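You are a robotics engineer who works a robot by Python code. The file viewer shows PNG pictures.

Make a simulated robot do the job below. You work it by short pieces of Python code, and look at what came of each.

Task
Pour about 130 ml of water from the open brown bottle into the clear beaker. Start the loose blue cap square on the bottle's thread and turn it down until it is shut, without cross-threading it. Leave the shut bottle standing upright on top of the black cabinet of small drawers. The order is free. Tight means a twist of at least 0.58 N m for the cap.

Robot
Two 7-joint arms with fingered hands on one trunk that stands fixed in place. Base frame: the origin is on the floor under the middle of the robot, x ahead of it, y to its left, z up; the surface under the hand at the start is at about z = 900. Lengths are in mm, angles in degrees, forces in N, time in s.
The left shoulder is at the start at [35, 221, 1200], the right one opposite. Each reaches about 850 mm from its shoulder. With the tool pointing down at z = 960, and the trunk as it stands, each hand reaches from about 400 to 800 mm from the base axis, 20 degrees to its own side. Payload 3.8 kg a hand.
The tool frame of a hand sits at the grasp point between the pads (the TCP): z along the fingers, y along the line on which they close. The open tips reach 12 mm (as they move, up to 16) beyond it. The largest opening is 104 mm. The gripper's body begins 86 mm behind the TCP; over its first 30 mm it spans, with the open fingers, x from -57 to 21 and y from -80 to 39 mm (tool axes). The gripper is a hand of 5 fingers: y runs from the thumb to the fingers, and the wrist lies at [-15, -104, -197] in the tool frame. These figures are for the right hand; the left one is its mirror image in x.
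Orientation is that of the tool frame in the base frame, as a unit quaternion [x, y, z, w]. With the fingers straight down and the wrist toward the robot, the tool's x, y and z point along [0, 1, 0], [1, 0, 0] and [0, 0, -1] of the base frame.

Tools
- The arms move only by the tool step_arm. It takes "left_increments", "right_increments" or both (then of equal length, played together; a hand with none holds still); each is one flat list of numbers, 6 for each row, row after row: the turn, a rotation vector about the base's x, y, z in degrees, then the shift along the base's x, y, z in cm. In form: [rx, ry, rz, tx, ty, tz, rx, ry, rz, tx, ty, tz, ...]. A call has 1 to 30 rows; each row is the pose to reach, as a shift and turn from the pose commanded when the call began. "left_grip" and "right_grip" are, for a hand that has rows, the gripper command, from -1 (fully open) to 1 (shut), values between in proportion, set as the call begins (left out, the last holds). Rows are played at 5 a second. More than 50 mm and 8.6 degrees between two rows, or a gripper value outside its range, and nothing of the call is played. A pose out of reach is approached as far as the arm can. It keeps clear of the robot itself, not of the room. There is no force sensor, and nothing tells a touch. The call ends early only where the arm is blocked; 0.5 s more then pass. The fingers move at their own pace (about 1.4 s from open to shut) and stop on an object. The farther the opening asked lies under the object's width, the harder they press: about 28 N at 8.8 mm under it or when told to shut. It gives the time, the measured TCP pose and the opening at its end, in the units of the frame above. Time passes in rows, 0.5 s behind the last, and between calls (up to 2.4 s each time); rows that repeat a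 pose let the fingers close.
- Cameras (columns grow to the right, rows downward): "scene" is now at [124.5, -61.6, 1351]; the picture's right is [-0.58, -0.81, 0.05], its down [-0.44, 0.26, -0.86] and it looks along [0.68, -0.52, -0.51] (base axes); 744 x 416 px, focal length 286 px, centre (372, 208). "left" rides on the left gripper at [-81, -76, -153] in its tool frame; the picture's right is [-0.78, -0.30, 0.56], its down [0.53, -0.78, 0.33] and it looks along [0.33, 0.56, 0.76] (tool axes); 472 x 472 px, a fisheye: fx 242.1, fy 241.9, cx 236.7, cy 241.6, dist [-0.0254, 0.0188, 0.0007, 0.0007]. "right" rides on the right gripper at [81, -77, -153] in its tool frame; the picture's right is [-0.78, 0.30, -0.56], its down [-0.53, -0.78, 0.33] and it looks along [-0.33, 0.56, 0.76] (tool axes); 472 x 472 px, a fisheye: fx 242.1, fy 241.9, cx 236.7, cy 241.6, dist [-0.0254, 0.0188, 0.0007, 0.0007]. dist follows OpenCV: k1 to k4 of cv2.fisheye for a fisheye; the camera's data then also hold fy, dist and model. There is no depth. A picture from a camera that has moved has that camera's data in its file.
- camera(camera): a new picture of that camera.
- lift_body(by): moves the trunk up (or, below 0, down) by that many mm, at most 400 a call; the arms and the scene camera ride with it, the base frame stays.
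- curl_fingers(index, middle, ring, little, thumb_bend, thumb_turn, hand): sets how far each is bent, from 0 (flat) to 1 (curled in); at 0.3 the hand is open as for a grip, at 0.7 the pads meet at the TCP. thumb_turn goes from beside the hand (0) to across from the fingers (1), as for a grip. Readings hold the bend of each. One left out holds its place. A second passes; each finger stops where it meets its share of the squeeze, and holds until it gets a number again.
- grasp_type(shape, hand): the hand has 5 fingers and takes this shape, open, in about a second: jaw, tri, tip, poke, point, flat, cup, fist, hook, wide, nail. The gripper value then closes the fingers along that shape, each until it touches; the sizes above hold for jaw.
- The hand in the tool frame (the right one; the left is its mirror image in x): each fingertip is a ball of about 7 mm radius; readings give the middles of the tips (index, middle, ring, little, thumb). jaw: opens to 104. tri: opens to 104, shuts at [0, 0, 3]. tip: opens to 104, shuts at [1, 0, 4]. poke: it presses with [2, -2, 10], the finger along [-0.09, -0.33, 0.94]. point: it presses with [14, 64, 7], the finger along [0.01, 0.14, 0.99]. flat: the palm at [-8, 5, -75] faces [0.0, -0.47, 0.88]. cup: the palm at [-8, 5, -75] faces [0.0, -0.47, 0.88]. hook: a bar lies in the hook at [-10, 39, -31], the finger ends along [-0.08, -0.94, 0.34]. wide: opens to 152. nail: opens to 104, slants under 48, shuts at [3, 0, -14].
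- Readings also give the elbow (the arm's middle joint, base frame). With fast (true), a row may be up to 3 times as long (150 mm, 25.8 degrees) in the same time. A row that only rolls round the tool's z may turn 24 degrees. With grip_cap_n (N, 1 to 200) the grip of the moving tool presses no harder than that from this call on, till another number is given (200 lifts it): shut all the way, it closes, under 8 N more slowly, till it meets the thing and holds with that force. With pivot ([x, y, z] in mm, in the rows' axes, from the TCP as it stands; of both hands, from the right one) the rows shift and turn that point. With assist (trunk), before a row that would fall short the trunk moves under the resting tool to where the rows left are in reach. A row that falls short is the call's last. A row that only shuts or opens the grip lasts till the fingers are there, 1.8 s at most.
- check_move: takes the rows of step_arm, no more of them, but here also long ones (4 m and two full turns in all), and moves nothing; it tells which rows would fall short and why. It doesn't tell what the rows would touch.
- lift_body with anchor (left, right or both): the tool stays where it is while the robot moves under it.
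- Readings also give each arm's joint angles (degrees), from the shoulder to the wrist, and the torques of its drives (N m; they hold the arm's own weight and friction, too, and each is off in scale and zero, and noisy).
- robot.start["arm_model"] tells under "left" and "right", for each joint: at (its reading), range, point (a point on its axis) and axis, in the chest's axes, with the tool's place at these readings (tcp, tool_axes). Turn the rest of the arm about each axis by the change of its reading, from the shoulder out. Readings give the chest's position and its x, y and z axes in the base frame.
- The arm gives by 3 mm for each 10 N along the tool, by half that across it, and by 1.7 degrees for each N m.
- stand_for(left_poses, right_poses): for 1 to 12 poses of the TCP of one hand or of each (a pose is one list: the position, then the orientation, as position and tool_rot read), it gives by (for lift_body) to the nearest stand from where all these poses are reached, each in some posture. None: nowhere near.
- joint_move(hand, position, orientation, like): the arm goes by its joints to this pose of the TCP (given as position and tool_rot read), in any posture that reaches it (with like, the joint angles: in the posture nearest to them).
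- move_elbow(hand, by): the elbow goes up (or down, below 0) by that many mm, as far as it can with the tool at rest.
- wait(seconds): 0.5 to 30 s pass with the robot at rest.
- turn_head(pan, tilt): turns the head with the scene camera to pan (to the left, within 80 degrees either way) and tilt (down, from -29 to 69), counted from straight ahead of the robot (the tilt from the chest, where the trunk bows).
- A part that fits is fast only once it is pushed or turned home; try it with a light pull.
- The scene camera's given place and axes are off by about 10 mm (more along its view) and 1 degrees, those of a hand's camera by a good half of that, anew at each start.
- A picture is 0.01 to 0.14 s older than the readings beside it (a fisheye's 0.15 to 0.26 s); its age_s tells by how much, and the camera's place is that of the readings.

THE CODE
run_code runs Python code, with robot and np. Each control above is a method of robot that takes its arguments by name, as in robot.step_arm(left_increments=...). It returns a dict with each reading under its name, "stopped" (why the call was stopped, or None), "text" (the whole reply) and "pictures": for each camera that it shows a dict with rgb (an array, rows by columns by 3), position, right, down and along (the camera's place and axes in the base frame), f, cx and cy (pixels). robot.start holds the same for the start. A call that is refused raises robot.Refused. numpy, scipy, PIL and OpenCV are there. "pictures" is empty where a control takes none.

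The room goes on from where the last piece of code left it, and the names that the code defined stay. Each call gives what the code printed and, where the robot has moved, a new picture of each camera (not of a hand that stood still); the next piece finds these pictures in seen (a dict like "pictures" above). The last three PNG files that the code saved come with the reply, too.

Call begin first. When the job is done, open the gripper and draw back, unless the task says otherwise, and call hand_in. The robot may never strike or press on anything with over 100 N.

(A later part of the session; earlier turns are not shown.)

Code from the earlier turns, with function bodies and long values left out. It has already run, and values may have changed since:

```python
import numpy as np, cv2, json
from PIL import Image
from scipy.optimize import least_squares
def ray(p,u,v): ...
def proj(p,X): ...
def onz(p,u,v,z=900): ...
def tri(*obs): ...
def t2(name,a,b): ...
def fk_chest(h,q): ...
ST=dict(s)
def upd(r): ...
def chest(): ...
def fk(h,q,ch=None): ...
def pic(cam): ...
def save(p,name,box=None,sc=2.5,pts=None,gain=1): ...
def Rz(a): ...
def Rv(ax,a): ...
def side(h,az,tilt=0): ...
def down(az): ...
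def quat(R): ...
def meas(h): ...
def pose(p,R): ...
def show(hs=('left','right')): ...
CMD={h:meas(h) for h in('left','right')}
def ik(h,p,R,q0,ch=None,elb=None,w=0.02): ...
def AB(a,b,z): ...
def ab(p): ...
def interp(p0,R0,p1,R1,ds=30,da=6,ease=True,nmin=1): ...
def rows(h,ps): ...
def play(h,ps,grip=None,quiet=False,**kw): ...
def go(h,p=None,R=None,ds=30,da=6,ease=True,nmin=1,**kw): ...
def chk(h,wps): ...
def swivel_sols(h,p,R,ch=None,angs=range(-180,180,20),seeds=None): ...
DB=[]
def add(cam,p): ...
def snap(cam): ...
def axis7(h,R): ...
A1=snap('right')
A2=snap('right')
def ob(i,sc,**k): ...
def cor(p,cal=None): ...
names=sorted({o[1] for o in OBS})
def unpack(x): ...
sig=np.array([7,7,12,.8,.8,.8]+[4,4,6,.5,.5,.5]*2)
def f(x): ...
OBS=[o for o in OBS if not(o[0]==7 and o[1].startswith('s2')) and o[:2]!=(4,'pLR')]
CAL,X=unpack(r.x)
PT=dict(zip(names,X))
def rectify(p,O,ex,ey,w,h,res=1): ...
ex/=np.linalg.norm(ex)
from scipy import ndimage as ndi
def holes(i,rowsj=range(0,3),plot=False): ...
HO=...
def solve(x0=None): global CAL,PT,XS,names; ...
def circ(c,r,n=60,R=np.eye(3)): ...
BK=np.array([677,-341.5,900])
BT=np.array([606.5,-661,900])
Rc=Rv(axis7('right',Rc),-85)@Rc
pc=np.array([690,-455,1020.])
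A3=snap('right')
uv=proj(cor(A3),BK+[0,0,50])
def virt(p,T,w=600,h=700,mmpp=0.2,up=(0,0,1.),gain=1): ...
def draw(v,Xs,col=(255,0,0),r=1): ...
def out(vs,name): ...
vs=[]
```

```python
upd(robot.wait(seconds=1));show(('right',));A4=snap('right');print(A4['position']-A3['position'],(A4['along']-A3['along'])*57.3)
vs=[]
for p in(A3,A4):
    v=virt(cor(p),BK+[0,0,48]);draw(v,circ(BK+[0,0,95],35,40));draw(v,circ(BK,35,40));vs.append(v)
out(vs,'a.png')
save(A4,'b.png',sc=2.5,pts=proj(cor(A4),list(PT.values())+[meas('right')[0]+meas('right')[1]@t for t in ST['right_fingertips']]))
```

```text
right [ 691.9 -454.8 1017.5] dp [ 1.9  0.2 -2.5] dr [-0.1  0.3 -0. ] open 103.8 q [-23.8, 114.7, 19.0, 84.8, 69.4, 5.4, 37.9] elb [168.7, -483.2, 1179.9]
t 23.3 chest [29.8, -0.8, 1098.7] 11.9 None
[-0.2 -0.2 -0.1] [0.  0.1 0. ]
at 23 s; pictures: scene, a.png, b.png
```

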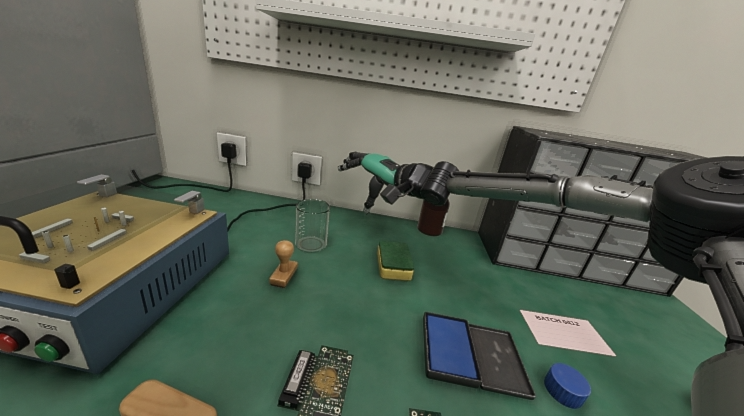

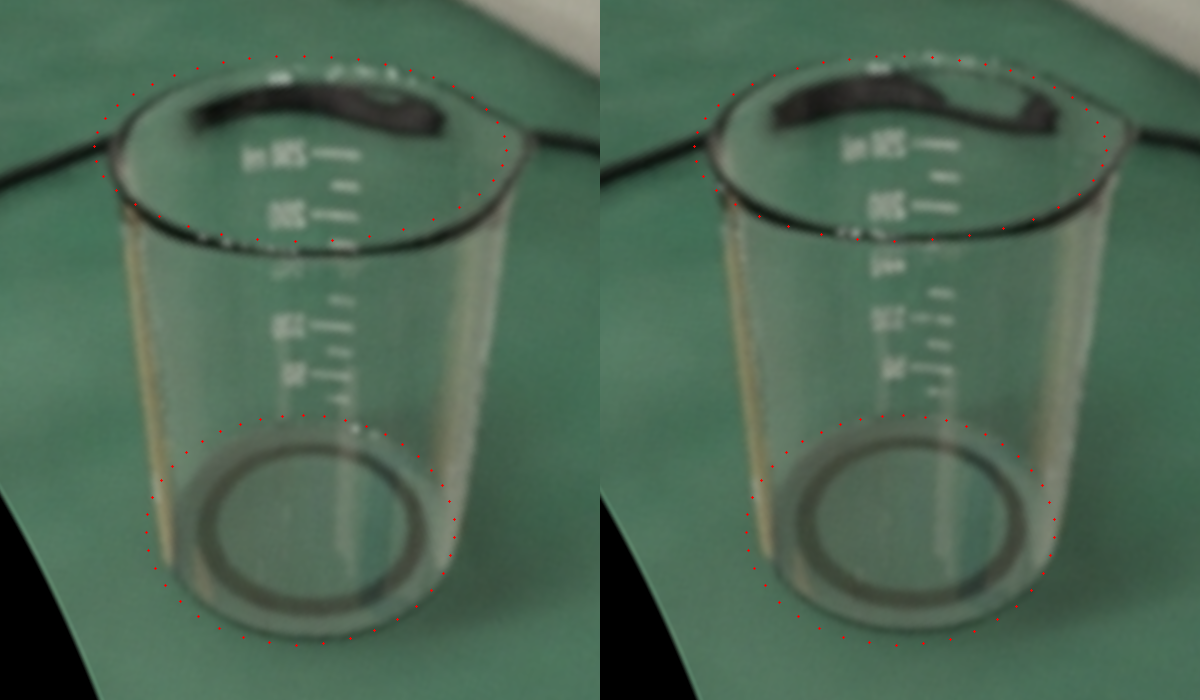

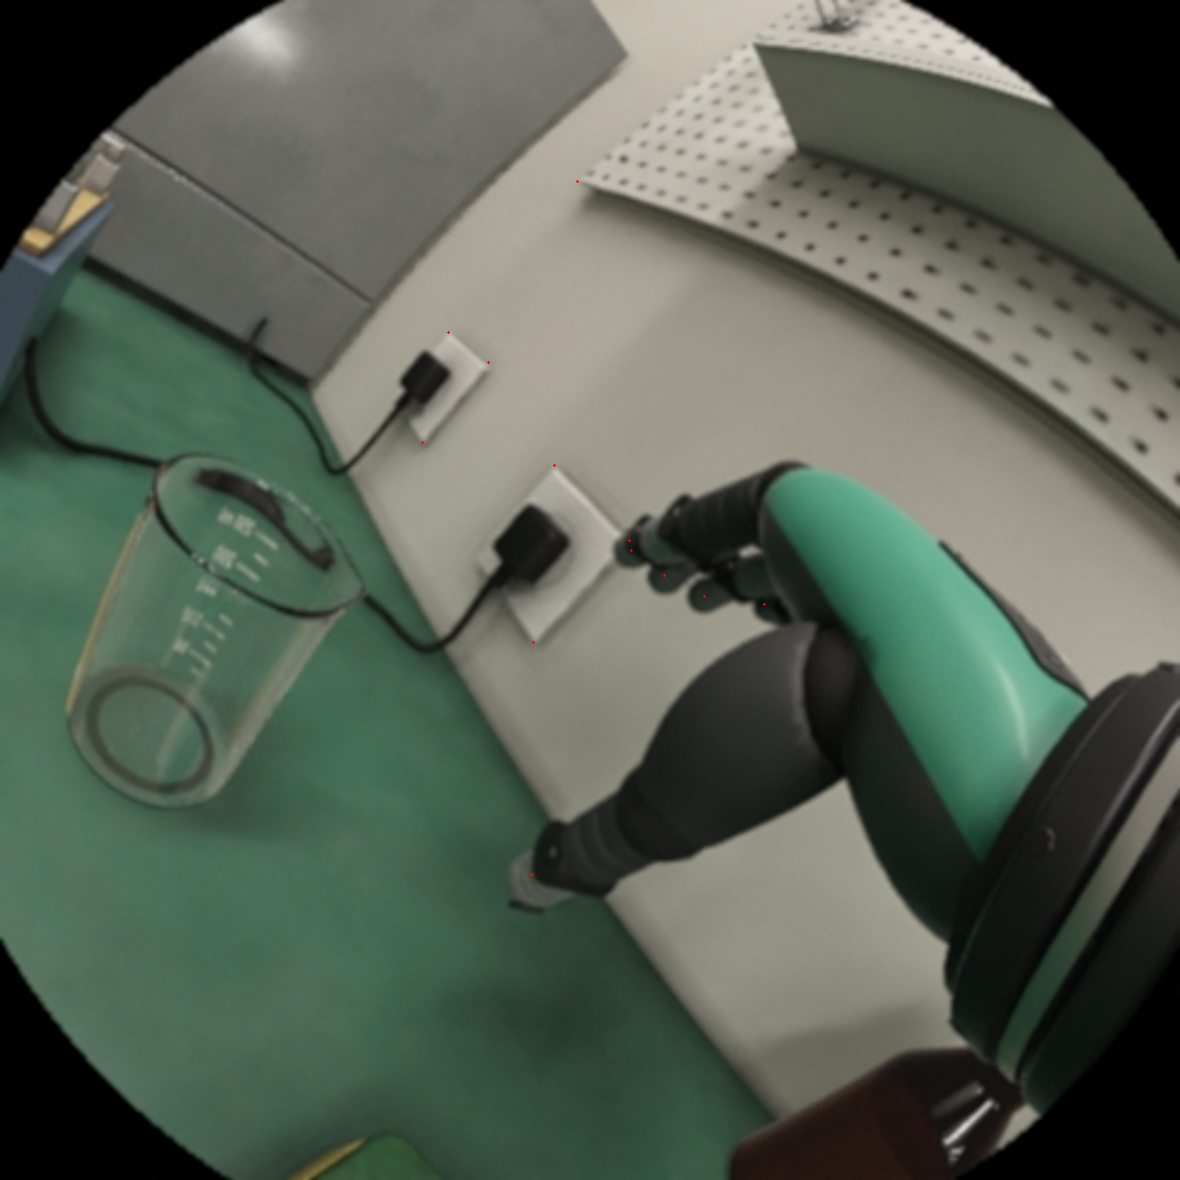

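```python
def snap(cam,w=0.6):
    if w: upd(robot.wait(seconds=w))
    return add(cam,pic(cam))
def hitcyl(p,u,v,c,r,far=True):
    o,d=ray(p,u,v);oo=o[:2]-c[:2];A=d[:2]@d[:2];B=2*oo@d[:2];C=oo@oo-r*r;D=B*B-4*A*C
    t=(-B+(1 if far else -1)*np.sqrt(D))/2/A;return o+t*d
BK=np.array([677.5,-343,900])
v=vs[1]
for m,(u,w) in {250:(340,145),225:(345,177),200:(340,207),125:(341,293),100:(340,320),75:(340,344),50:(335,369),25:(335,392)}.items(): print(m,hitcyl(v,u,w,BK,33.5))
print('spout',onz(cor(A1),*proj(cor(A1),onz(vs[0],0,0))) if 0 else onz(cor(A1),102,331,995)-BK)
for uv in[(447,745),(537,727),(588,845),(495,880)]: print('sponge',onz(cor(A1),uv[0]/2,uv[1]/2,930))
# bottle volume model
def rin(z): return np.interp(z,[3,87,112,136],[31.3,31.3,14.8,14.8])
g=np.mgrid[-32:32.1:1,-32:32.1:1,3.5:136:1].reshape(3,-1).T;g=g[np.hypot(g[:,0],g[:,1])<rin(g[:,2])]
print('cap',len(g)/1000,'fill',(g[:,2]<76).sum()/1000)
def held(t):
    t=np.radians(t);return (((g[:,2]-136)*np.cos(t)-(g[:,0]-14.8)*np.sin(t))<0).sum()/1000
print([(t,round(held(t))) for t in range(50,100,2)])
Rg=side('right',-38,22)
hz=lambda R:np.array([R[0,2],R[1,2],0])/np.hypot(R[0,2],R[1,2])
pg=BT+[0,0,64]+10*hz(Rg)
for a,q,e in swivel_sols('right',pg,Rg,angs=[-110,-100,-90,-75,-60],seeds=[[40,60,-10,70,0,-40,150]]): print('  ',a,q,e)
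for a,q,e in swivel_sols('right',pg-70*hz(Rg)+[0,0,30],Rg,angs=[-110,-100,-90,-75,-60],seeds=[[40,60,-10,70,0,-40,150]]): print(' pre ',a,q,e)
```

```text
250 [ 710.7 -338.5  976.6]
225 [ 710.8 -339.8  969.3]
200 [ 710.7 -338.9  962. ]
125 [ 710.8 -339.6  939.5]
100 [ 710.8 -339.6  931.8]
75 [ 710.8 -339.8  924.8]
50 [ 710.7 -338.7  916.9]
25 [ 710.7 -338.9  909.7]
spout [ 16.3 -34.5  95. ]
sponge [ 582.7 -459.   930. ]
sponge [ 544.5 -506.7  930. ]
sponge [ 473.5 -455.   930. ]
sponge [ 508.3 -405.6  930. ]
cap 318.301 fill 224.621
[(50, 303), (52, 300), (54, 296), (56, 292), (58, 288), (60, 282), (62, 276), (64, 268), (66, 260), (68, 249), (70, 237), (72, 221), (74, 204), (76, 187), (78, 168), (80, 149), (82, 130), (84, 112), (86, 94), (88, 77), (90, 62), (92, 45), (94, 31), (96, 19), (98, 10)]
   -90 [ 87.1  67.7 -81.   75.3  12.7 -82.9 170.4] [ 203. -481. 1060.]
   -75 [ 65.7  63.7 -49.9  75.3   1.4 -84.  161.7] [ 200.9 -473.5 1017.6]
   -60 [ 53.6  56.1 -27.9  75.3  -9.9 -83.3 153.1] [ 204.2 -456.6  978.1]
 pre  -90 [ 87.8  78.3 -79.8  97.   14.5 -94.4 171.2] [ 155.2 -501.8 1074.3]
 pre  -75 [ 49.5  71.4 -33.4  97.    2.9 -96.  160.6] [ 154.5 -493.4 1019.8]
 pre  -60 [ 37.9  60.5 -13.5  97.   -8.8 -95.5 150. ] [ 160.3 -472.7  968.9]
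at 23 s; pictures: none, as the robot has not moved
```

```python
go('right',[660,-460,1090])
go('right',[560,-540,1080],side('right',-25,28),ds=30,da=7)
r=upd(robot.move_elbow(hand='right',by=1060-ST['right_elbow'][2]));show(('right',))
chk('right',[(pg-85*hz(Rg)+[0,0,90],Rg),(pg-85*hz(Rg)+[0,0,30],Rg),(pg,Rg)])
```

```text
right [ 660.  -459.5 1088.7] dp [ 0.   0.5 -1.3] dr [-0.1  0.3 -0. ] open 103.8 q [-2.4, 127.4, -4.9, 89.6, 66.2, 11.5, 55.2] elb [137.0, -456.0, 1253.5]
t 24.4 chest [29.5, -0.5, 1098.8] 11.9 None
right [ 562.8 -539.  1076.8] dp [ 2.8  1.  -3.2] dr [-0.1  0.1  0.4] open 103.8 q [-14.4, 107.5, 29.1, 109.9, 37.4, -91.1, 166.6] elb [137.5, -495.5, 1170.5]
t 28.9 chest [29.8, -0.8, 1098.7] 11.9 None
right [ 562.  -538.1 1078. ] dp [ 2.   1.9 -2. ] dr [ 0.1 -0.3  0.3] open 103.8 q [-50.9, 99.8, 72.0, 110.2, 28.6, -96.8, 158.1] elb [139.3, -505.1, 1116.1]
t 30.8 chest [31.2, 0.3, 1097.6] 12.0 None
right hand would fall short: row 2, 3 (row 2: joint 1, 7 at its end (1 is at the shoulder); short by 20.0 mm and 0.0 degrees; another posture of the arm reaches the last pose; with assist the robot looks for a place from which the rows are in reach)
right fingertips at the last pose, as now bent (base frame): [[584.0, -715.0, 967.0], [579.0, -713.0, 951.0], [572.0, -706.0, 936.0], [554.0, -691.0, 930.0], [653.0, -621.0, 962.0]]
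at 31 s; pictures: scene, right
```

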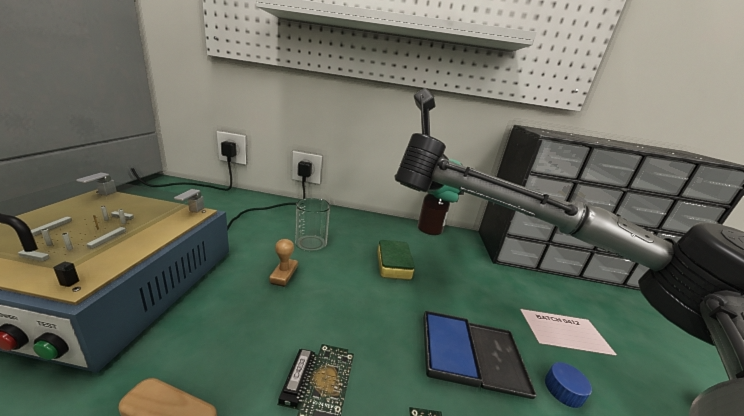

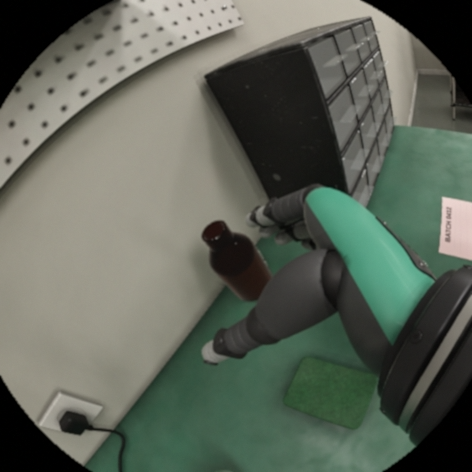

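```python
def jsim(h,q1,n=8):
    q0=np.array(ST[h+'_joint angles'])
    for k in np.linspace(0,1,n+1):
        p,R,pts=fk(h,q0+(np.array(q1)-q0)*k);print(round(k,2),'tcp',p,'ab',ab(p)[:2],'elb',pts[3],'wr',pts[5])
pp=np.array([550,-510,1110.]);Rp=side('right',-20,28)
sol=swivel_sols('right',pp,Rp,angs=[-90,-80,-70],seeds=[[40,60,-10,70,0,-40,150]])
for a,q,e in sol: print(a,q,e)
jsim('right',sol[1][1])
```

```text
-90 [ 150.1   80.6 -124.3  115.5   33.5  -97.2  155.4] [ 130.5 -504.8 1131.8]
-80 [  92.    81.1  -62.   115.5   26.4 -101.2  148.4] [ 142.2 -505.2 1090.8]
-70 [  61.8   74.6  -27.8  115.5   18.7 -104.2  140.8] [ 156.2 -498.6 1051. ]
0.0 tcp [ 562.2 -538.3 1079.6] ab [778.2  16.9] elb [ 143.3 -503.6 1116.7] wr [ 440.5 -367.9 1158.3]
0.12 tcp [ 541.7 -562.9 1094. ] ab [781.1 -15. ] elb [ 126.  -507.  1121.5] wr [ 428.3 -384.8 1167.8]
0.25 tcp [ 522.9 -582.4 1098.5] ab [781.6 -42. ] elb [ 111.1 -509.9 1118.6] wr [ 416.8 -399.8 1172.3]
0.38 tcp [ 510.  -593.2 1095.5] ab [780.1 -58.8] elb [ 101.4 -511.8 1110. ] wr [ 408.1 -409.7 1172.7]
0.5 tcp [ 505.7 -593.5 1088.8] ab [777.3 -62.1] elb [  98.5 -512.7 1098.8] wr [ 403.7 -412.2 1171.2]
0.62 tcp [ 510.4 -583.  1083.4] ab [773.1 -51.4] elb [ 102.9 -512.3 1088.5] wr [ 403.9 -406.5 1170.3]
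0.75 tcp [ 521.9 -563.4 1083.8] ab [767.4 -29.3] elb [ 113.4 -510.9 1082.3] wr [ 407.4 -392.8 1172.4]
0.88 tcp [ 536.5 -537.6 1092.5] ab [759.5  -0.8] elb [ 127.6 -508.4 1082.6] wr [ 412.  -373.  1178.7]
1.0 tcp [ 550. -510. 1110.] ab [749.5  28.3] elb [ 142.2 -505.2 1090.8] wr [ 415.4 -349.9 1189.3]
at 31 s; pictures: none, as the robot has not moved
```

```python
def jmove(h,p,R,like):
    r=upd(robot.joint_move(hand=h,position=[float(x) for x in p],orientation=quat(R),like=[float(x) for x in like]));CMD[h]=(np.array(p,float),R);show((h,));return r
jmove('right',pp,Rp,sol[1][1])
chk('right',[(pg-85*hz(Rg)+[0,0,90],Rg),(pg-85*hz(Rg)+[0,0,30],Rg),(pg,Rg)])
```

```text
right [ 549.8 -511.2 1109. ] dp [-0.2 -1.2 -1. ] dr [ 0.2 -0.2 -0.3] open 103.8 q [-67.6, 98.2, 98.8, 115.4, 29.3, -101.0, 149.6] elb [143.8, -507.5, 1095.8]
t 35.7 chest [35.6, -0.5, 1087.1] 12.8 None
right hand would fall short: row 2, 3 (row 2: joint 1, 7 at its end (1 is at the shoulder); short by 6.0 mm and 0.0 degrees; another posture of the arm reaches the last pose; with assist the robot looks for a place from which the rows are in reach)
right fingertips at the last pose, as now bent (base frame): [[583.0, -716.0, 968.0], [578.0, -713.0, 952.0], [570.0, -707.0, 939.0], [553.0, -691.0, 931.0], [652.0, -622.0, 963.0]]
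at 36 s; pictures: scene, right
```

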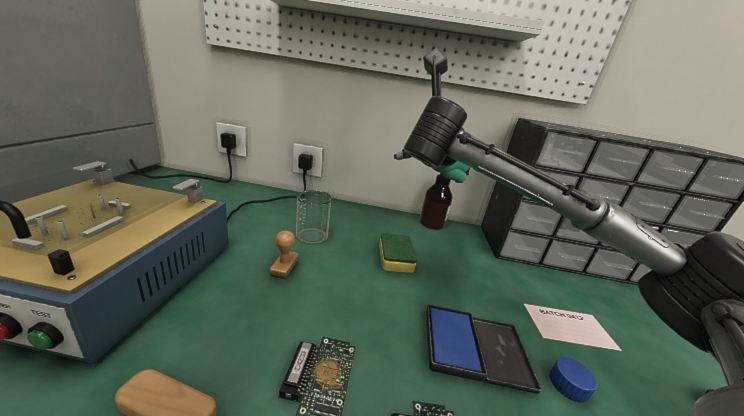

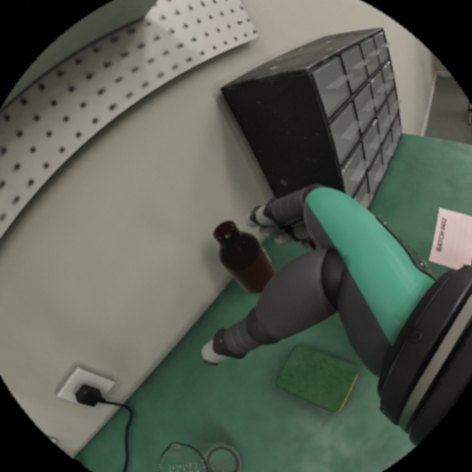

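```python
Rp=side('right',-20,28)
for pp in ([515,-560,1110],[505,-570,1130],[500,-590,1100]):
    print(pp)
    for a,q,e in swivel_sols('right',np.array(pp,float),Rp,angs=[-110,-95,-85,-75,-65,-55],seeds=[[40,60,-10,110,20,-80,150],[20,105,-10,110,20,-80,150]]): print('  ',a,q,e)
```

```text
[515, -560, 1110]
   -110 [ 31.  116.6 -12.3 118.   47.2 -79.  163.5] [  62.9 -485.5 1206.2]
   -95 [ 40.  103.4 -14.2 118.   39.5 -87.4 154.6] [  72.2 -507.2 1145.7]
   -85 [ 61.8  95.  -31.3 118.   33.7 -92.2 148. ] [  83.3 -513.7 1104.3]
   -75 [  4.8  84.8  30.2 118.1  27.3 -96.3 141. ] [  98.2 -513.6 1063.5]
   -65 [ 25.6  76.3  14.1 118.1  20.4 -99.6 133.5] [ 116.2 -506.9 1024.6]
   -55 [  32.2   67.6   12.2  118.1   13.1 -102.   125.6] [ 136.8 -493.9  988.7]
[505, -570, 1130]
   -110 [ 35.6 118.7 -14.8 117.3  50.  -77.3 160.4] [  48.9 -481.1 1212.9]
   -95 [ 45.3 105.8 -17.1 117.3  42.4 -86.1 151.9] [  60.  -504.8 1153.8]
   -85 [ 63.   97.5 -29.9 117.3  36.7 -91.2 145.7] [  72.7 -512.9 1113.3]
   -75 [-21.4  85.8  59.3 117.3  30.4 -95.7 139. ] [  89.3 -514.6 1073.5]
   -75 [ 158.3   94.2 -120.4  117.3   30.4  -95.7  139. ] [  89.3 -514.6 1073.5]
   -65 [ 21.7  78.5  20.9 117.3  23.5 -99.3 131.7] [ 109.2 -509.7 1035.4]
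   -55 [  32.    70.    15.5  117.3   16.2 -102.1  124. ] [ 131.8 -498.5 1000.4]
[500, -590, 1100]
   -110 [ 39.8 117.8 -23.8 117.9  45.7 -73.7 162.5] [  41.7 -485.4 1202.7]
   -95 [ 57.1 105.8 -33.2 117.9  38.8 -81.9 153.3] [  47.4 -506.8 1141.7]
   -85 [ 86.7  99.3 -57.8 117.9  33.6 -86.7 146.7] [  57.  -513.7 1099.9]
   -75 [-33.   81.5  67.  117.9  27.9 -90.8 139.7] [  70.8 -514.3 1058.9]
   -75 [ 146.8   98.5 -112.9  117.9   27.9  -90.8  139.7] [  70.8 -514.3 1058.9]
   -65 [  2.9  75.6  36.1 117.9  21.7 -94.3 132.4] [  88.4 -508.7 1019.7]
   -55 [ 17.8  67.9  26.4 117.9  15.1 -96.8 124.6] [ 109.3 -497.   983.5]
at 36 s; pictures: none, as the robot has not moved
```

```python
def elbow(h,z):
    r=upd(robot.move_elbow(hand=h,by=float(z-ST[h+'_elbow'][2])));show((h,));return r
elbow('right',1190)
go('right',[516,-559,1110])
elbow('right',1130);elbow('right',1040)
```

```text
right [ 549.5 -511.  1109.2] dp [-0.5 -1.  -0.8] dr [-0.1  0.1  0.1] open 103.8 q [5.0, 111.5, 16.7, 115.6, 44.6, -89.6, 164.1] elb [117.9, -490.8, 1188.2]
t 37.9 chest [35.6, -0.2, 1087.2] 12.8 None
right [ 515.6 -559.1 1109.4] dp [-0.4 -0.1 -0.6] dr [-0.1  0.1  0.1] open 103.8 q [41.0, 101.0, -14.3, 117.8, 37.8, -88.6, 153.0] elb [76.3, -507.9, 1135.2]
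t 39.1 chest [33.9, -0.0, 1087.5] 12.7 None
right [ 515.7 -559.4 1109.8] dp [-0.3 -0.4 -0.2] dr [-0.2  0.  -0. ] open 103.8 q [45.4, 98.2, -17.1, 117.7, 35.9, -90.3, 150.7] elb [79.6, -510.4, 1124.2]
t 39.8 chest [34.0, 0.1, 1087.1] 12.8 None
right [ 515.3 -557.9 1106.6] dp [-0.7  1.1 -3.4] dr [-0.2  0.3 -0. ] open 103.8 q [82.1, 92.7, -48.2, 117.6, 32.5, -94.2, 144.8] elb [93.0, -513.9, 1081.2]
t 42.7 chest [35.9, 0.4, 1076.7] 13.5 None
at 43 s; pictures: scene, right
```

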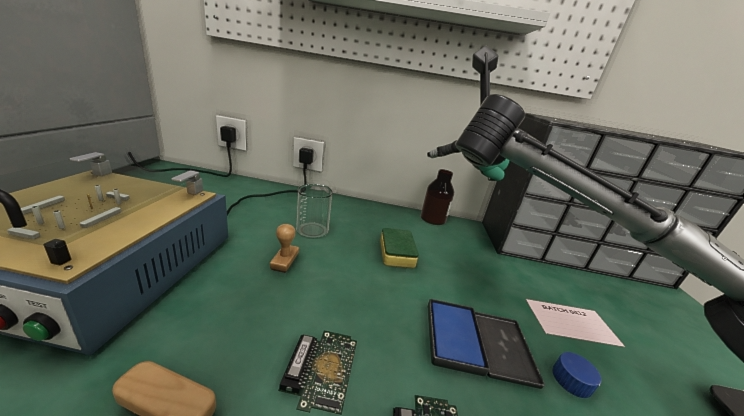

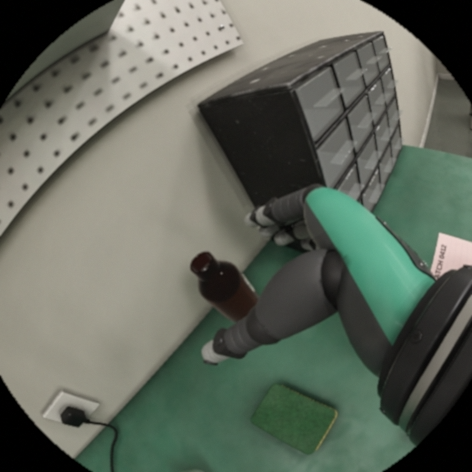

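```python
go('right',[545,-552,1100],ds=10)
chk('right',[(pg-85*hz(Rg)+[0,0,90],Rg),(pg-85*hz(Rg)+[0,0,30],Rg),(pg,Rg)])
```

```text
right [ 544.4 -551.8 1099.7] dp [-0.6  0.2 -0.3] dr [-0.   0.2 -0. ] open 103.8 q [81.5, 86.1, -48.0, 113.5, 28.2, -95.6, 144.1] elb [121.2, -509.8, 1070.8]
t 43.9 chest [39.4, -0.5, 1075.9] 13.6 None
every row is in reach
right fingertips at the last pose, as now bent (base frame): [[583.0, -716.0, 968.0], [578.0, -713.0, 952.0], [570.0, -707.0, 939.0], [553.0, -691.0, 931.0], [652.0, -622.0, 963.0]]
at 44 s; pictures: scene, right
```

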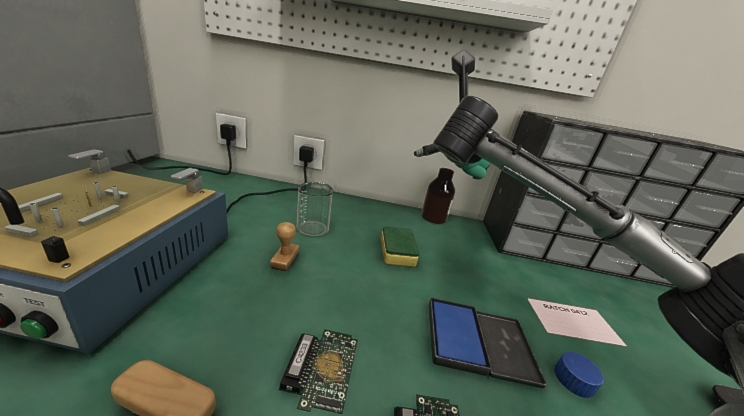

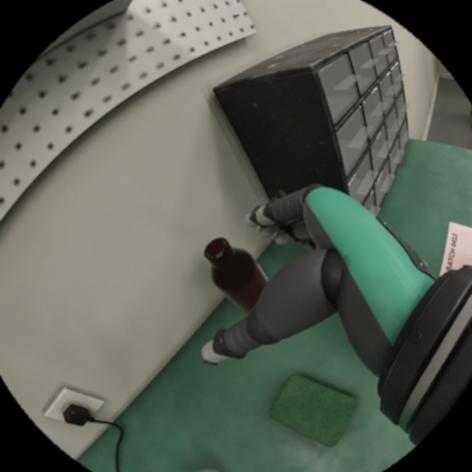

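```python
A5=snap('right')
go('right',pg-85*hz(Rg)+[0,0,90],Rg,ds=20,da=5)
go('right',pg-80*hz(Rg)+[0,0,25],Rg,ds=15)
A6=snap('right');show(('right',))
PROF=[(2,32),(20,33.5),(50,33.5),(85,33.5),(112,17),(136,17)]
def drawbottle(v,c,R=np.eye(3),prof=PROF,n=30):
    for z,rr in prof: draw(v,circ(c+R[:,2]*z,rr,n,R))
    return v
out([drawbottle(virt(cor(p),BT+[0,0,70],600,800,.22,gain=1.5),BT) for p in(A5,A6)],'a.png')
```

```text
right [ 547.5 -614.4 1055.2] dp [0.1 0.4 1.2] dr [-0.1  0.2  0.2] open 103.8 q [76.2, 79.8, -52.0, 102.7, 13.4, -101.0, 157.3] elb [151.3, -503.2, 1048.0]
t 45.9 chest [39.5, -0.4, 1075.9] 13.6 None
right [ 550.9 -616.1  988.3] dp [-0.4  1.8 -0.7] dr [-0.1  0.2  0.2] open 103.8 q [69.0, 80.0, -54.8, 102.0, 11.9, -97.3, 166.2] elb [149.5, -505.8, 1041.2]
t 47.4 chest [39.5, -0.5, 1075.9] 13.6 None
right [ 551.  -616.1  988.4] dp [-0.3  1.8 -0.6] dr [-0.1  0.2  0.2] open 103.8 q [69.1, 80.0, -54.8, 102.0, 11.9, -97.3, 166.1] elb [147.6, -504.2, 1038.4]
t 48.0 chest [39.5, -0.4, 1075.9] 13.6 None
at 48 s; pictures: scene, right, a.png
```

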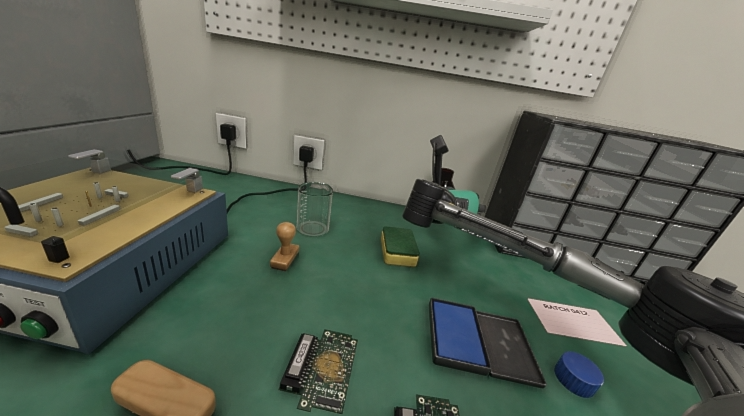

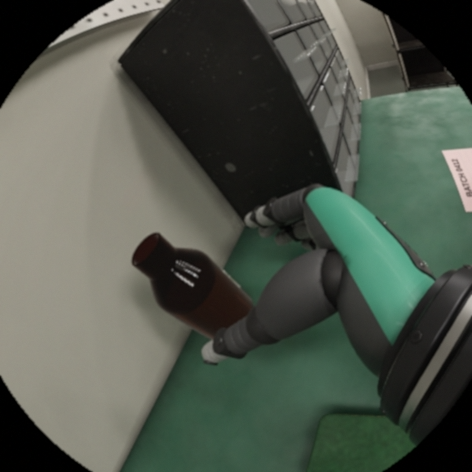

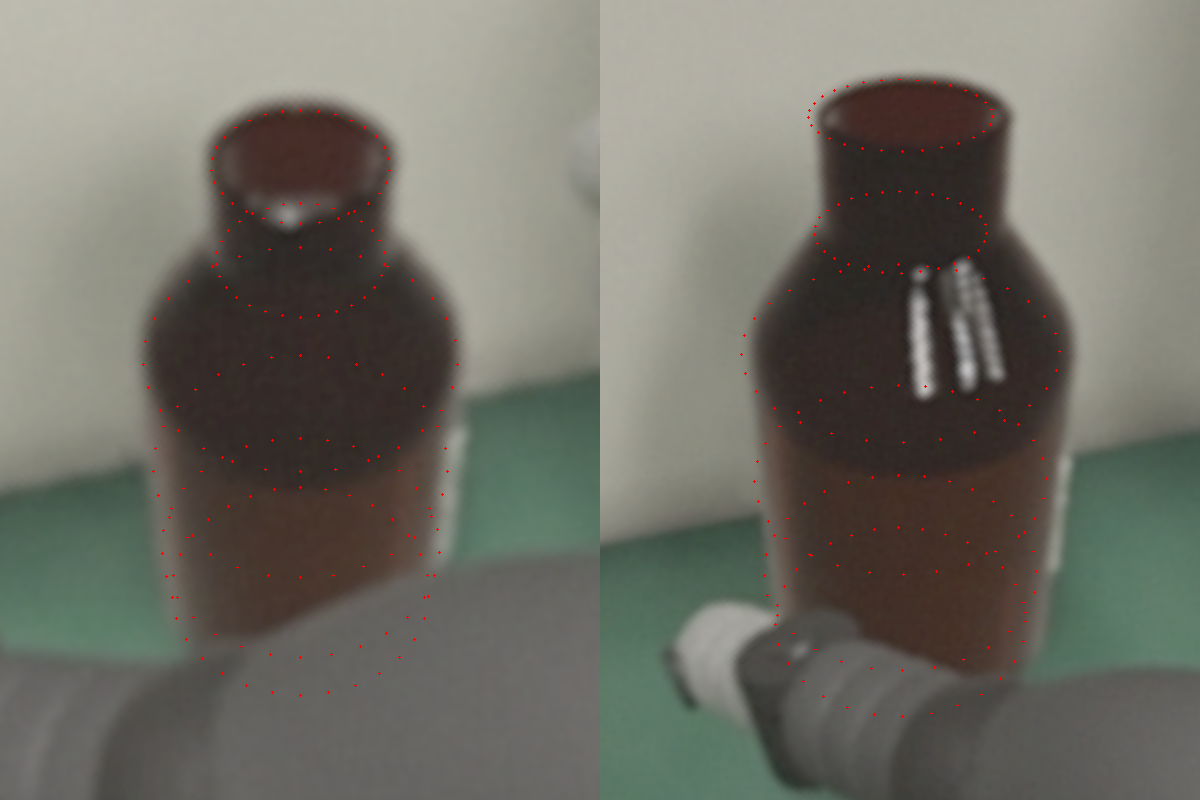

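```python
BT=np.array([605.5,-662.5,900]);pg=BT+[0,0,64]+10*hz(Rg)
go('right',pg-35*hz(Rg)+[0,0,6],ds=12)
go('right',pg,ds=8)
A7=snap('right');show(('right',))
out([drawbottle(virt(cor(p),BT+[0,0,70],800,800,.22,gain=1.5),BT) for p in(A7,)],'a.png')
p,R=meas('right');print([ (p+R@t-BT) for t in ST['right_fingertips']],[np.linalg.norm((p+R@t-BT)[:2]).round(1) for t in ST['right_fingertips']])
```

```text
right [ 585.7 -647.2  969.2] dp [-0.1 -0.1 -0.8] dr [-0.1  0.2  0.2] open 103.8 q [69.6, 73.5, -54.9, 89.7, 8.2, -90.6, 164.1] elb [174.8, -494.9, 1023.6]
t 49.6 chest [39.5, -0.4, 1075.9] 13.6 None
right [ 614.2 -668.   963.7] dp [ 0.8  0.7 -0.3] dr [-0.1  0.2  0.2] open 103.8 q [74.3, 68.2, -57.9, 78.7, 6.5, -85.2, 162.2] elb [201.9, -484.1, 1018.5]
t 51.1 chest [39.7, -0.5, 1075.6] 13.7 None
right [ 614.  -667.8  963.6] dp [ 0.6  0.9 -0.4] dr [-0.1  0.2  0.2] open 103.8 q [74.3, 68.2, -57.9, 78.8, 6.5, -85.2, 162.2] elb [201.9, -484.1, 1018.5]
t 51.7 chest [39.6, -0.5, 1075.6] 13.7 None
[array([-23.8, -54.1,  68. ]), array([-28.5, -51.9,  51.7]), array([-35.5, -45.8,  38.9]), array([-53.3, -29.7,  32. ]), array([46. , 39.9, 62.4])] [np.float64(59.1), np.float64(59.2), np.float64(57.9), np.float64(61.0), np.float64(60.9)]
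at 52 s; pictures: scene, right, a.png
```

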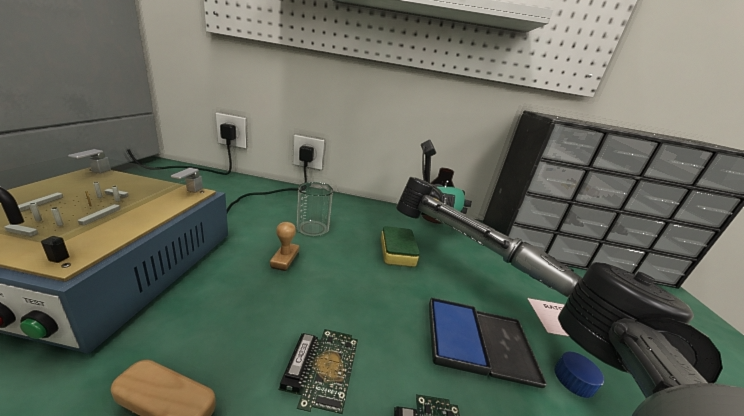

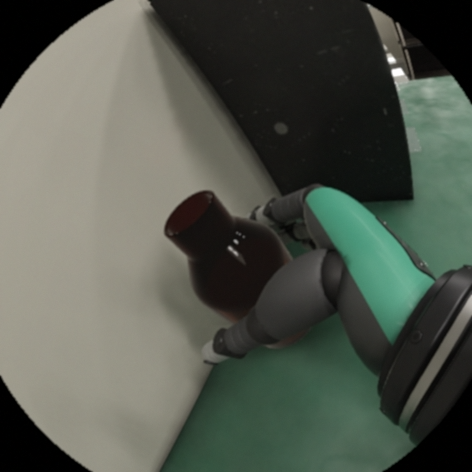

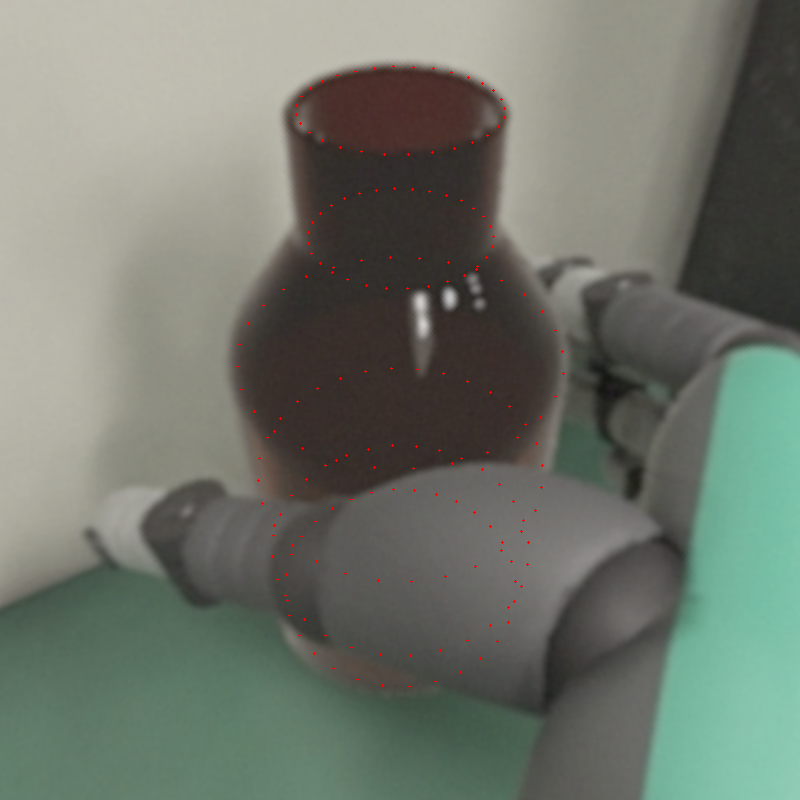

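```python
PROF=[(2,33.5),(20,35),(50,35),(84,35),(112,18.2),(136,18.2)]
def hold(h,n=1,**kw): return play(h,[CMD[h]]*n,**kw)
hold('right',1,grip=1,grip_cap_n=5);hold('right',4);print(ST['right_bend'],ST['right_fingertips'])
hold('right',4,grip=1,grip_cap_n=200);print(ST['right_bend'],ST['right_fingertips'])
A8=snap('right');print(ST['right_joint torques'])
out([drawbottle(virt(cor(p),BT+[0,0,70],800,800,.22,gain=1.5),BT) for p in(A7,A8)],'a.png')
```

```text
right [ 613.9 -667.8  963.7] dp [ 0.5  0.9 -0.3] dr [-0.1  0.3  0.3] open 60.5 q [74.2, 68.3, -57.9, 78.9, 6.5, -85.2, 162.2] elb [196.3, -483.6, 1016.8]
t 54.6 chest [39.9, -0.5, 1075.6] 13.7 None
right [ 613.7 -667.9  963.8] dp [ 0.3  0.8 -0.2] dr [-0.1  0.2  0.2] open 60.5 q [74.2, 68.4, -57.9, 78.9, 6.5, -85.3, 162.2] elb [196.3, -483.6, 1016.8]
t 55.4 chest [39.9, -0.4, 1075.6] 13.7 None
[0.48, 0.46, 0.45, 0.49, 0.47, 0.99] [[5.9, 35.5, 3.9], [-11.6, 38.2, 3.7], [-26.7, 39.9, -0.3], [-42.8, 36.7, -11.3], [-0.1, -37.6, 3.4]]
right [ 613.8 -669.1  964.1] dp [ 0.4 -0.4  0.1] dr [-0.1  0.2  0.3] open 52.5 q [74.3, 68.3, -57.9, 78.8, 6.5, -85.2, 162.1] elb [196.3, -483.6, 1016.8]
t 56.6 chest [39.8, -0.5, 1075.6] 13.7 None
[0.48, 0.47, 0.46, 0.5, 0.55, 0.99] [[6.0, 34.3, 4.4], [-10.0, 36.4, 4.0], [-28.8, 38.3, -0.5], [-41.8, 34.9, -12.3], [1.8, -36.2, 3.9]]
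[12.25, 6.71, 9.13, 2.26, -1.56, 0.13, 0.11]
at 57 s; pictures: scene, right, a.png
```

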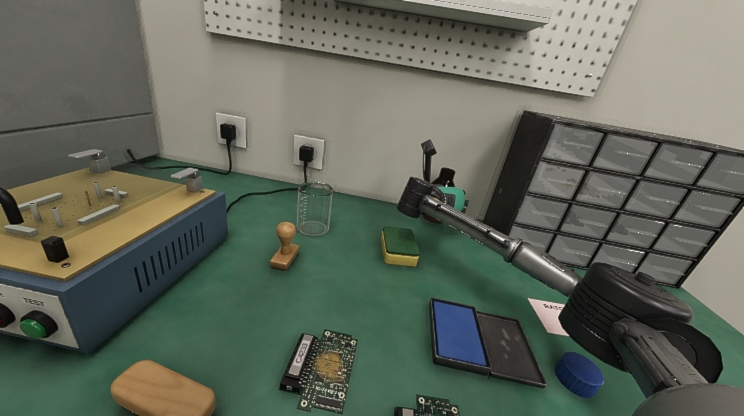

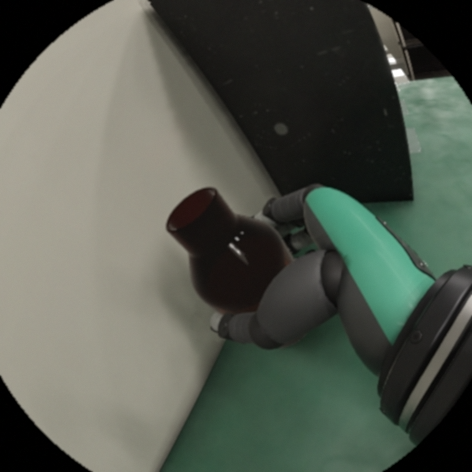

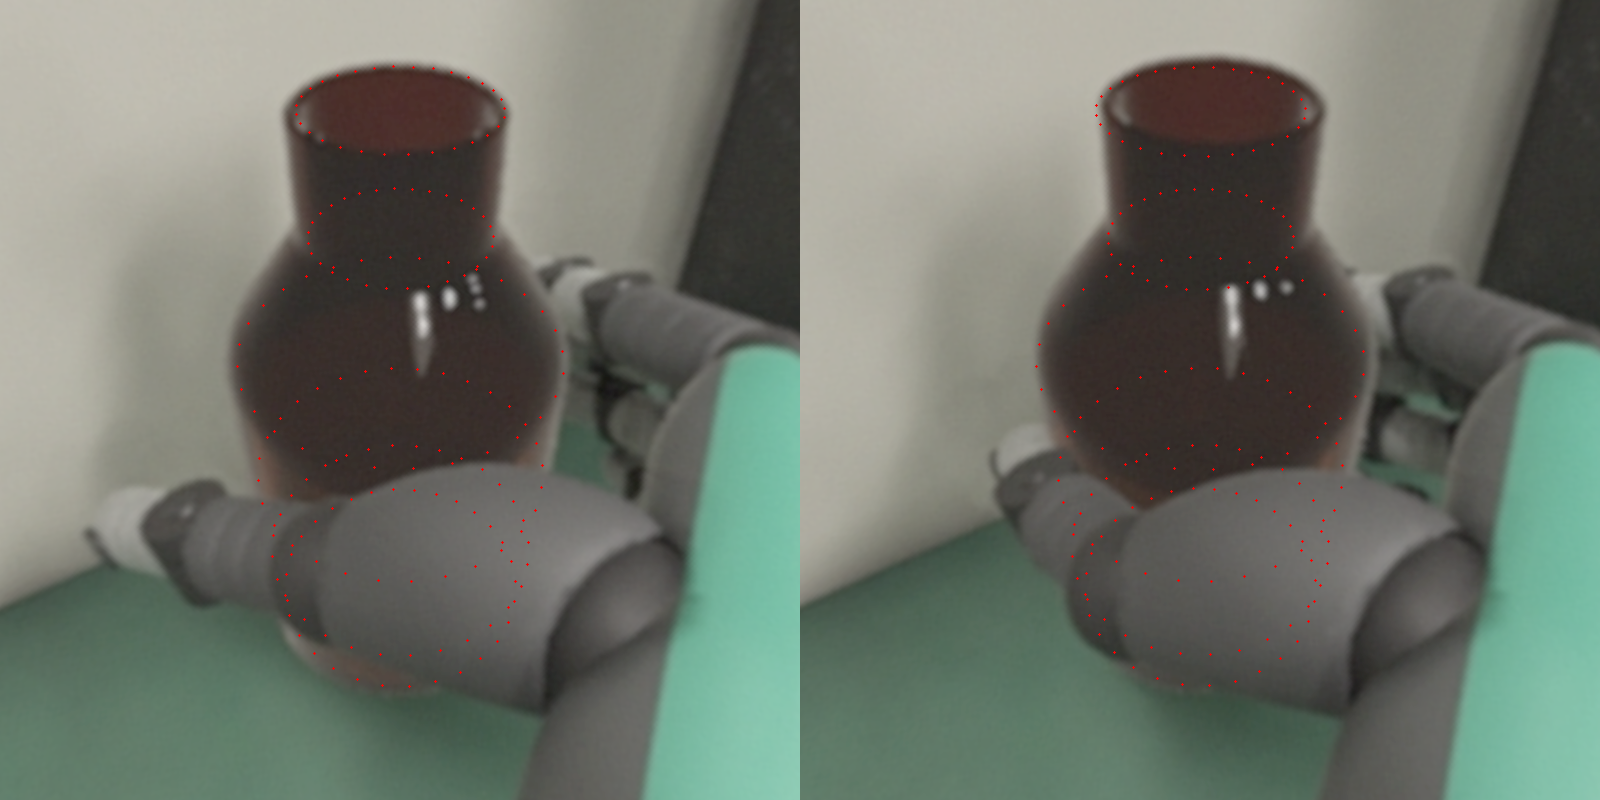

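```python
pG,RG=meas('right')
BinT=(RG.T@(BT-pG),RG.T@np.eye(3))   # bottle base and axes in tool frame
def bottle(h='right',B=None):
    B=B or BinT;p,R=meas(h);return p+R@B[0],R@B[1]
go('right',pg+[0,0,30]-5*hz(Rg),ds=6)
A9=snap('right');c,Rb=bottle();print(ST['right_joint torques'],ST['right_fingertips'])
out([drawbottle(virt(cor(A8),BT+[0,0,70],800,800,.22,gain=1.5),BT),drawbottle(virt(cor(A9),c+[0,0,70],800,800,.22,gain=1.5),c,Rb)],'a.png')
```

```text
right [ 609.1 -665.9  993.2] dp [-0.3 -0.3 -0.8] dr [-0.1  0.2  0.5] open 50.8 q [76.0, 69.4, -56.0, 81.3, 7.2, -87.4, 158.8] elb [196.9, -485.4, 1023.1]
t 59.6 chest [38.4, -0.9, 1076.8] 13.7 None
[13.33, 7.03, 10.05, 2.85, -2.05, 0.33, 0.12] [[5.2, 34.4, 4.5], [-11.0, 35.8, 4.3], [-28.8, 38.8, 0.2], [-42.5, 34.0, -11.9], [0.8, -35.3, 3.0]]
at 60 s; pictures: scene, right, a.png
```

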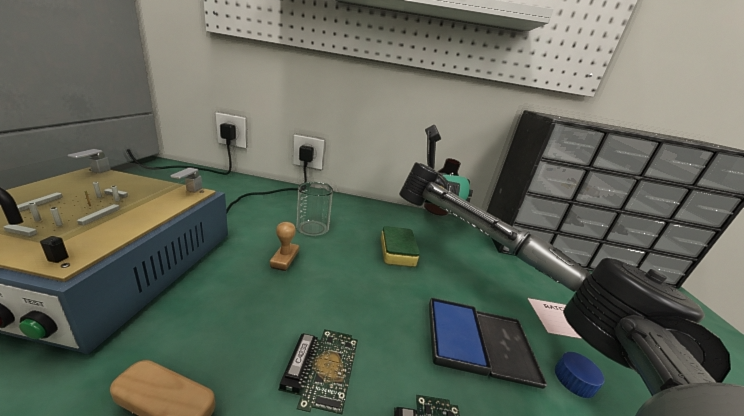

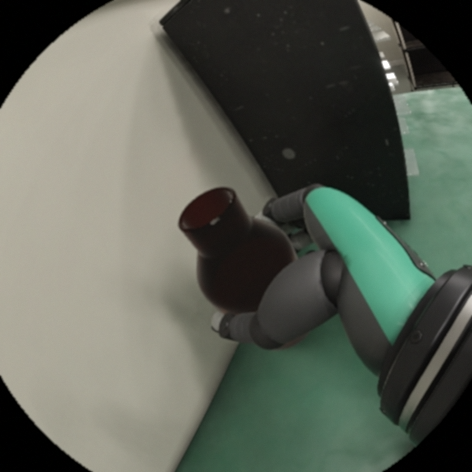

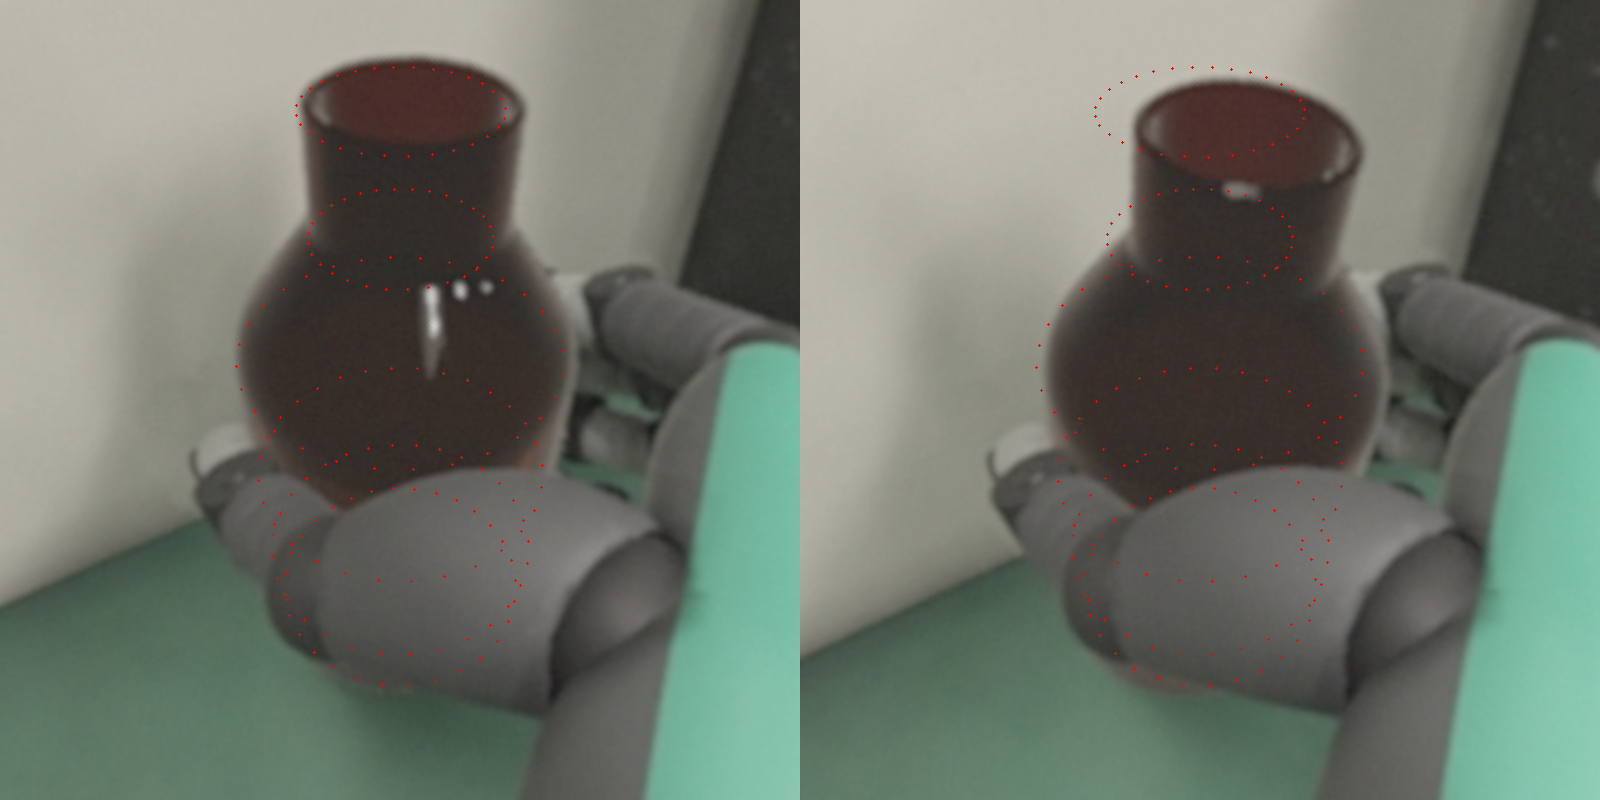

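```python
A10=snap('right',3);c,Rb=bottle();print(ST['right_opening'],ST['right_bend'],ST['right_fingertips'])
out([drawbottle(virt(cor(p),c+[0,0,70],800,800,.22,gain=1.5),c,Rb) for p in(A9,A10)],'a.png')
```

```text
50.5 [0.49, 0.48, 0.46, 0.51, 0.55, 1.0] [[5.2, 34.4, 4.5], [-11.0, 35.8, 4.3], [-28.3, 38.2, -0.4], [-43.3, 34.2, -12.6], [-0.9, -35.6, 3.7]]
at 63 s; pictures: scene, a.png
```

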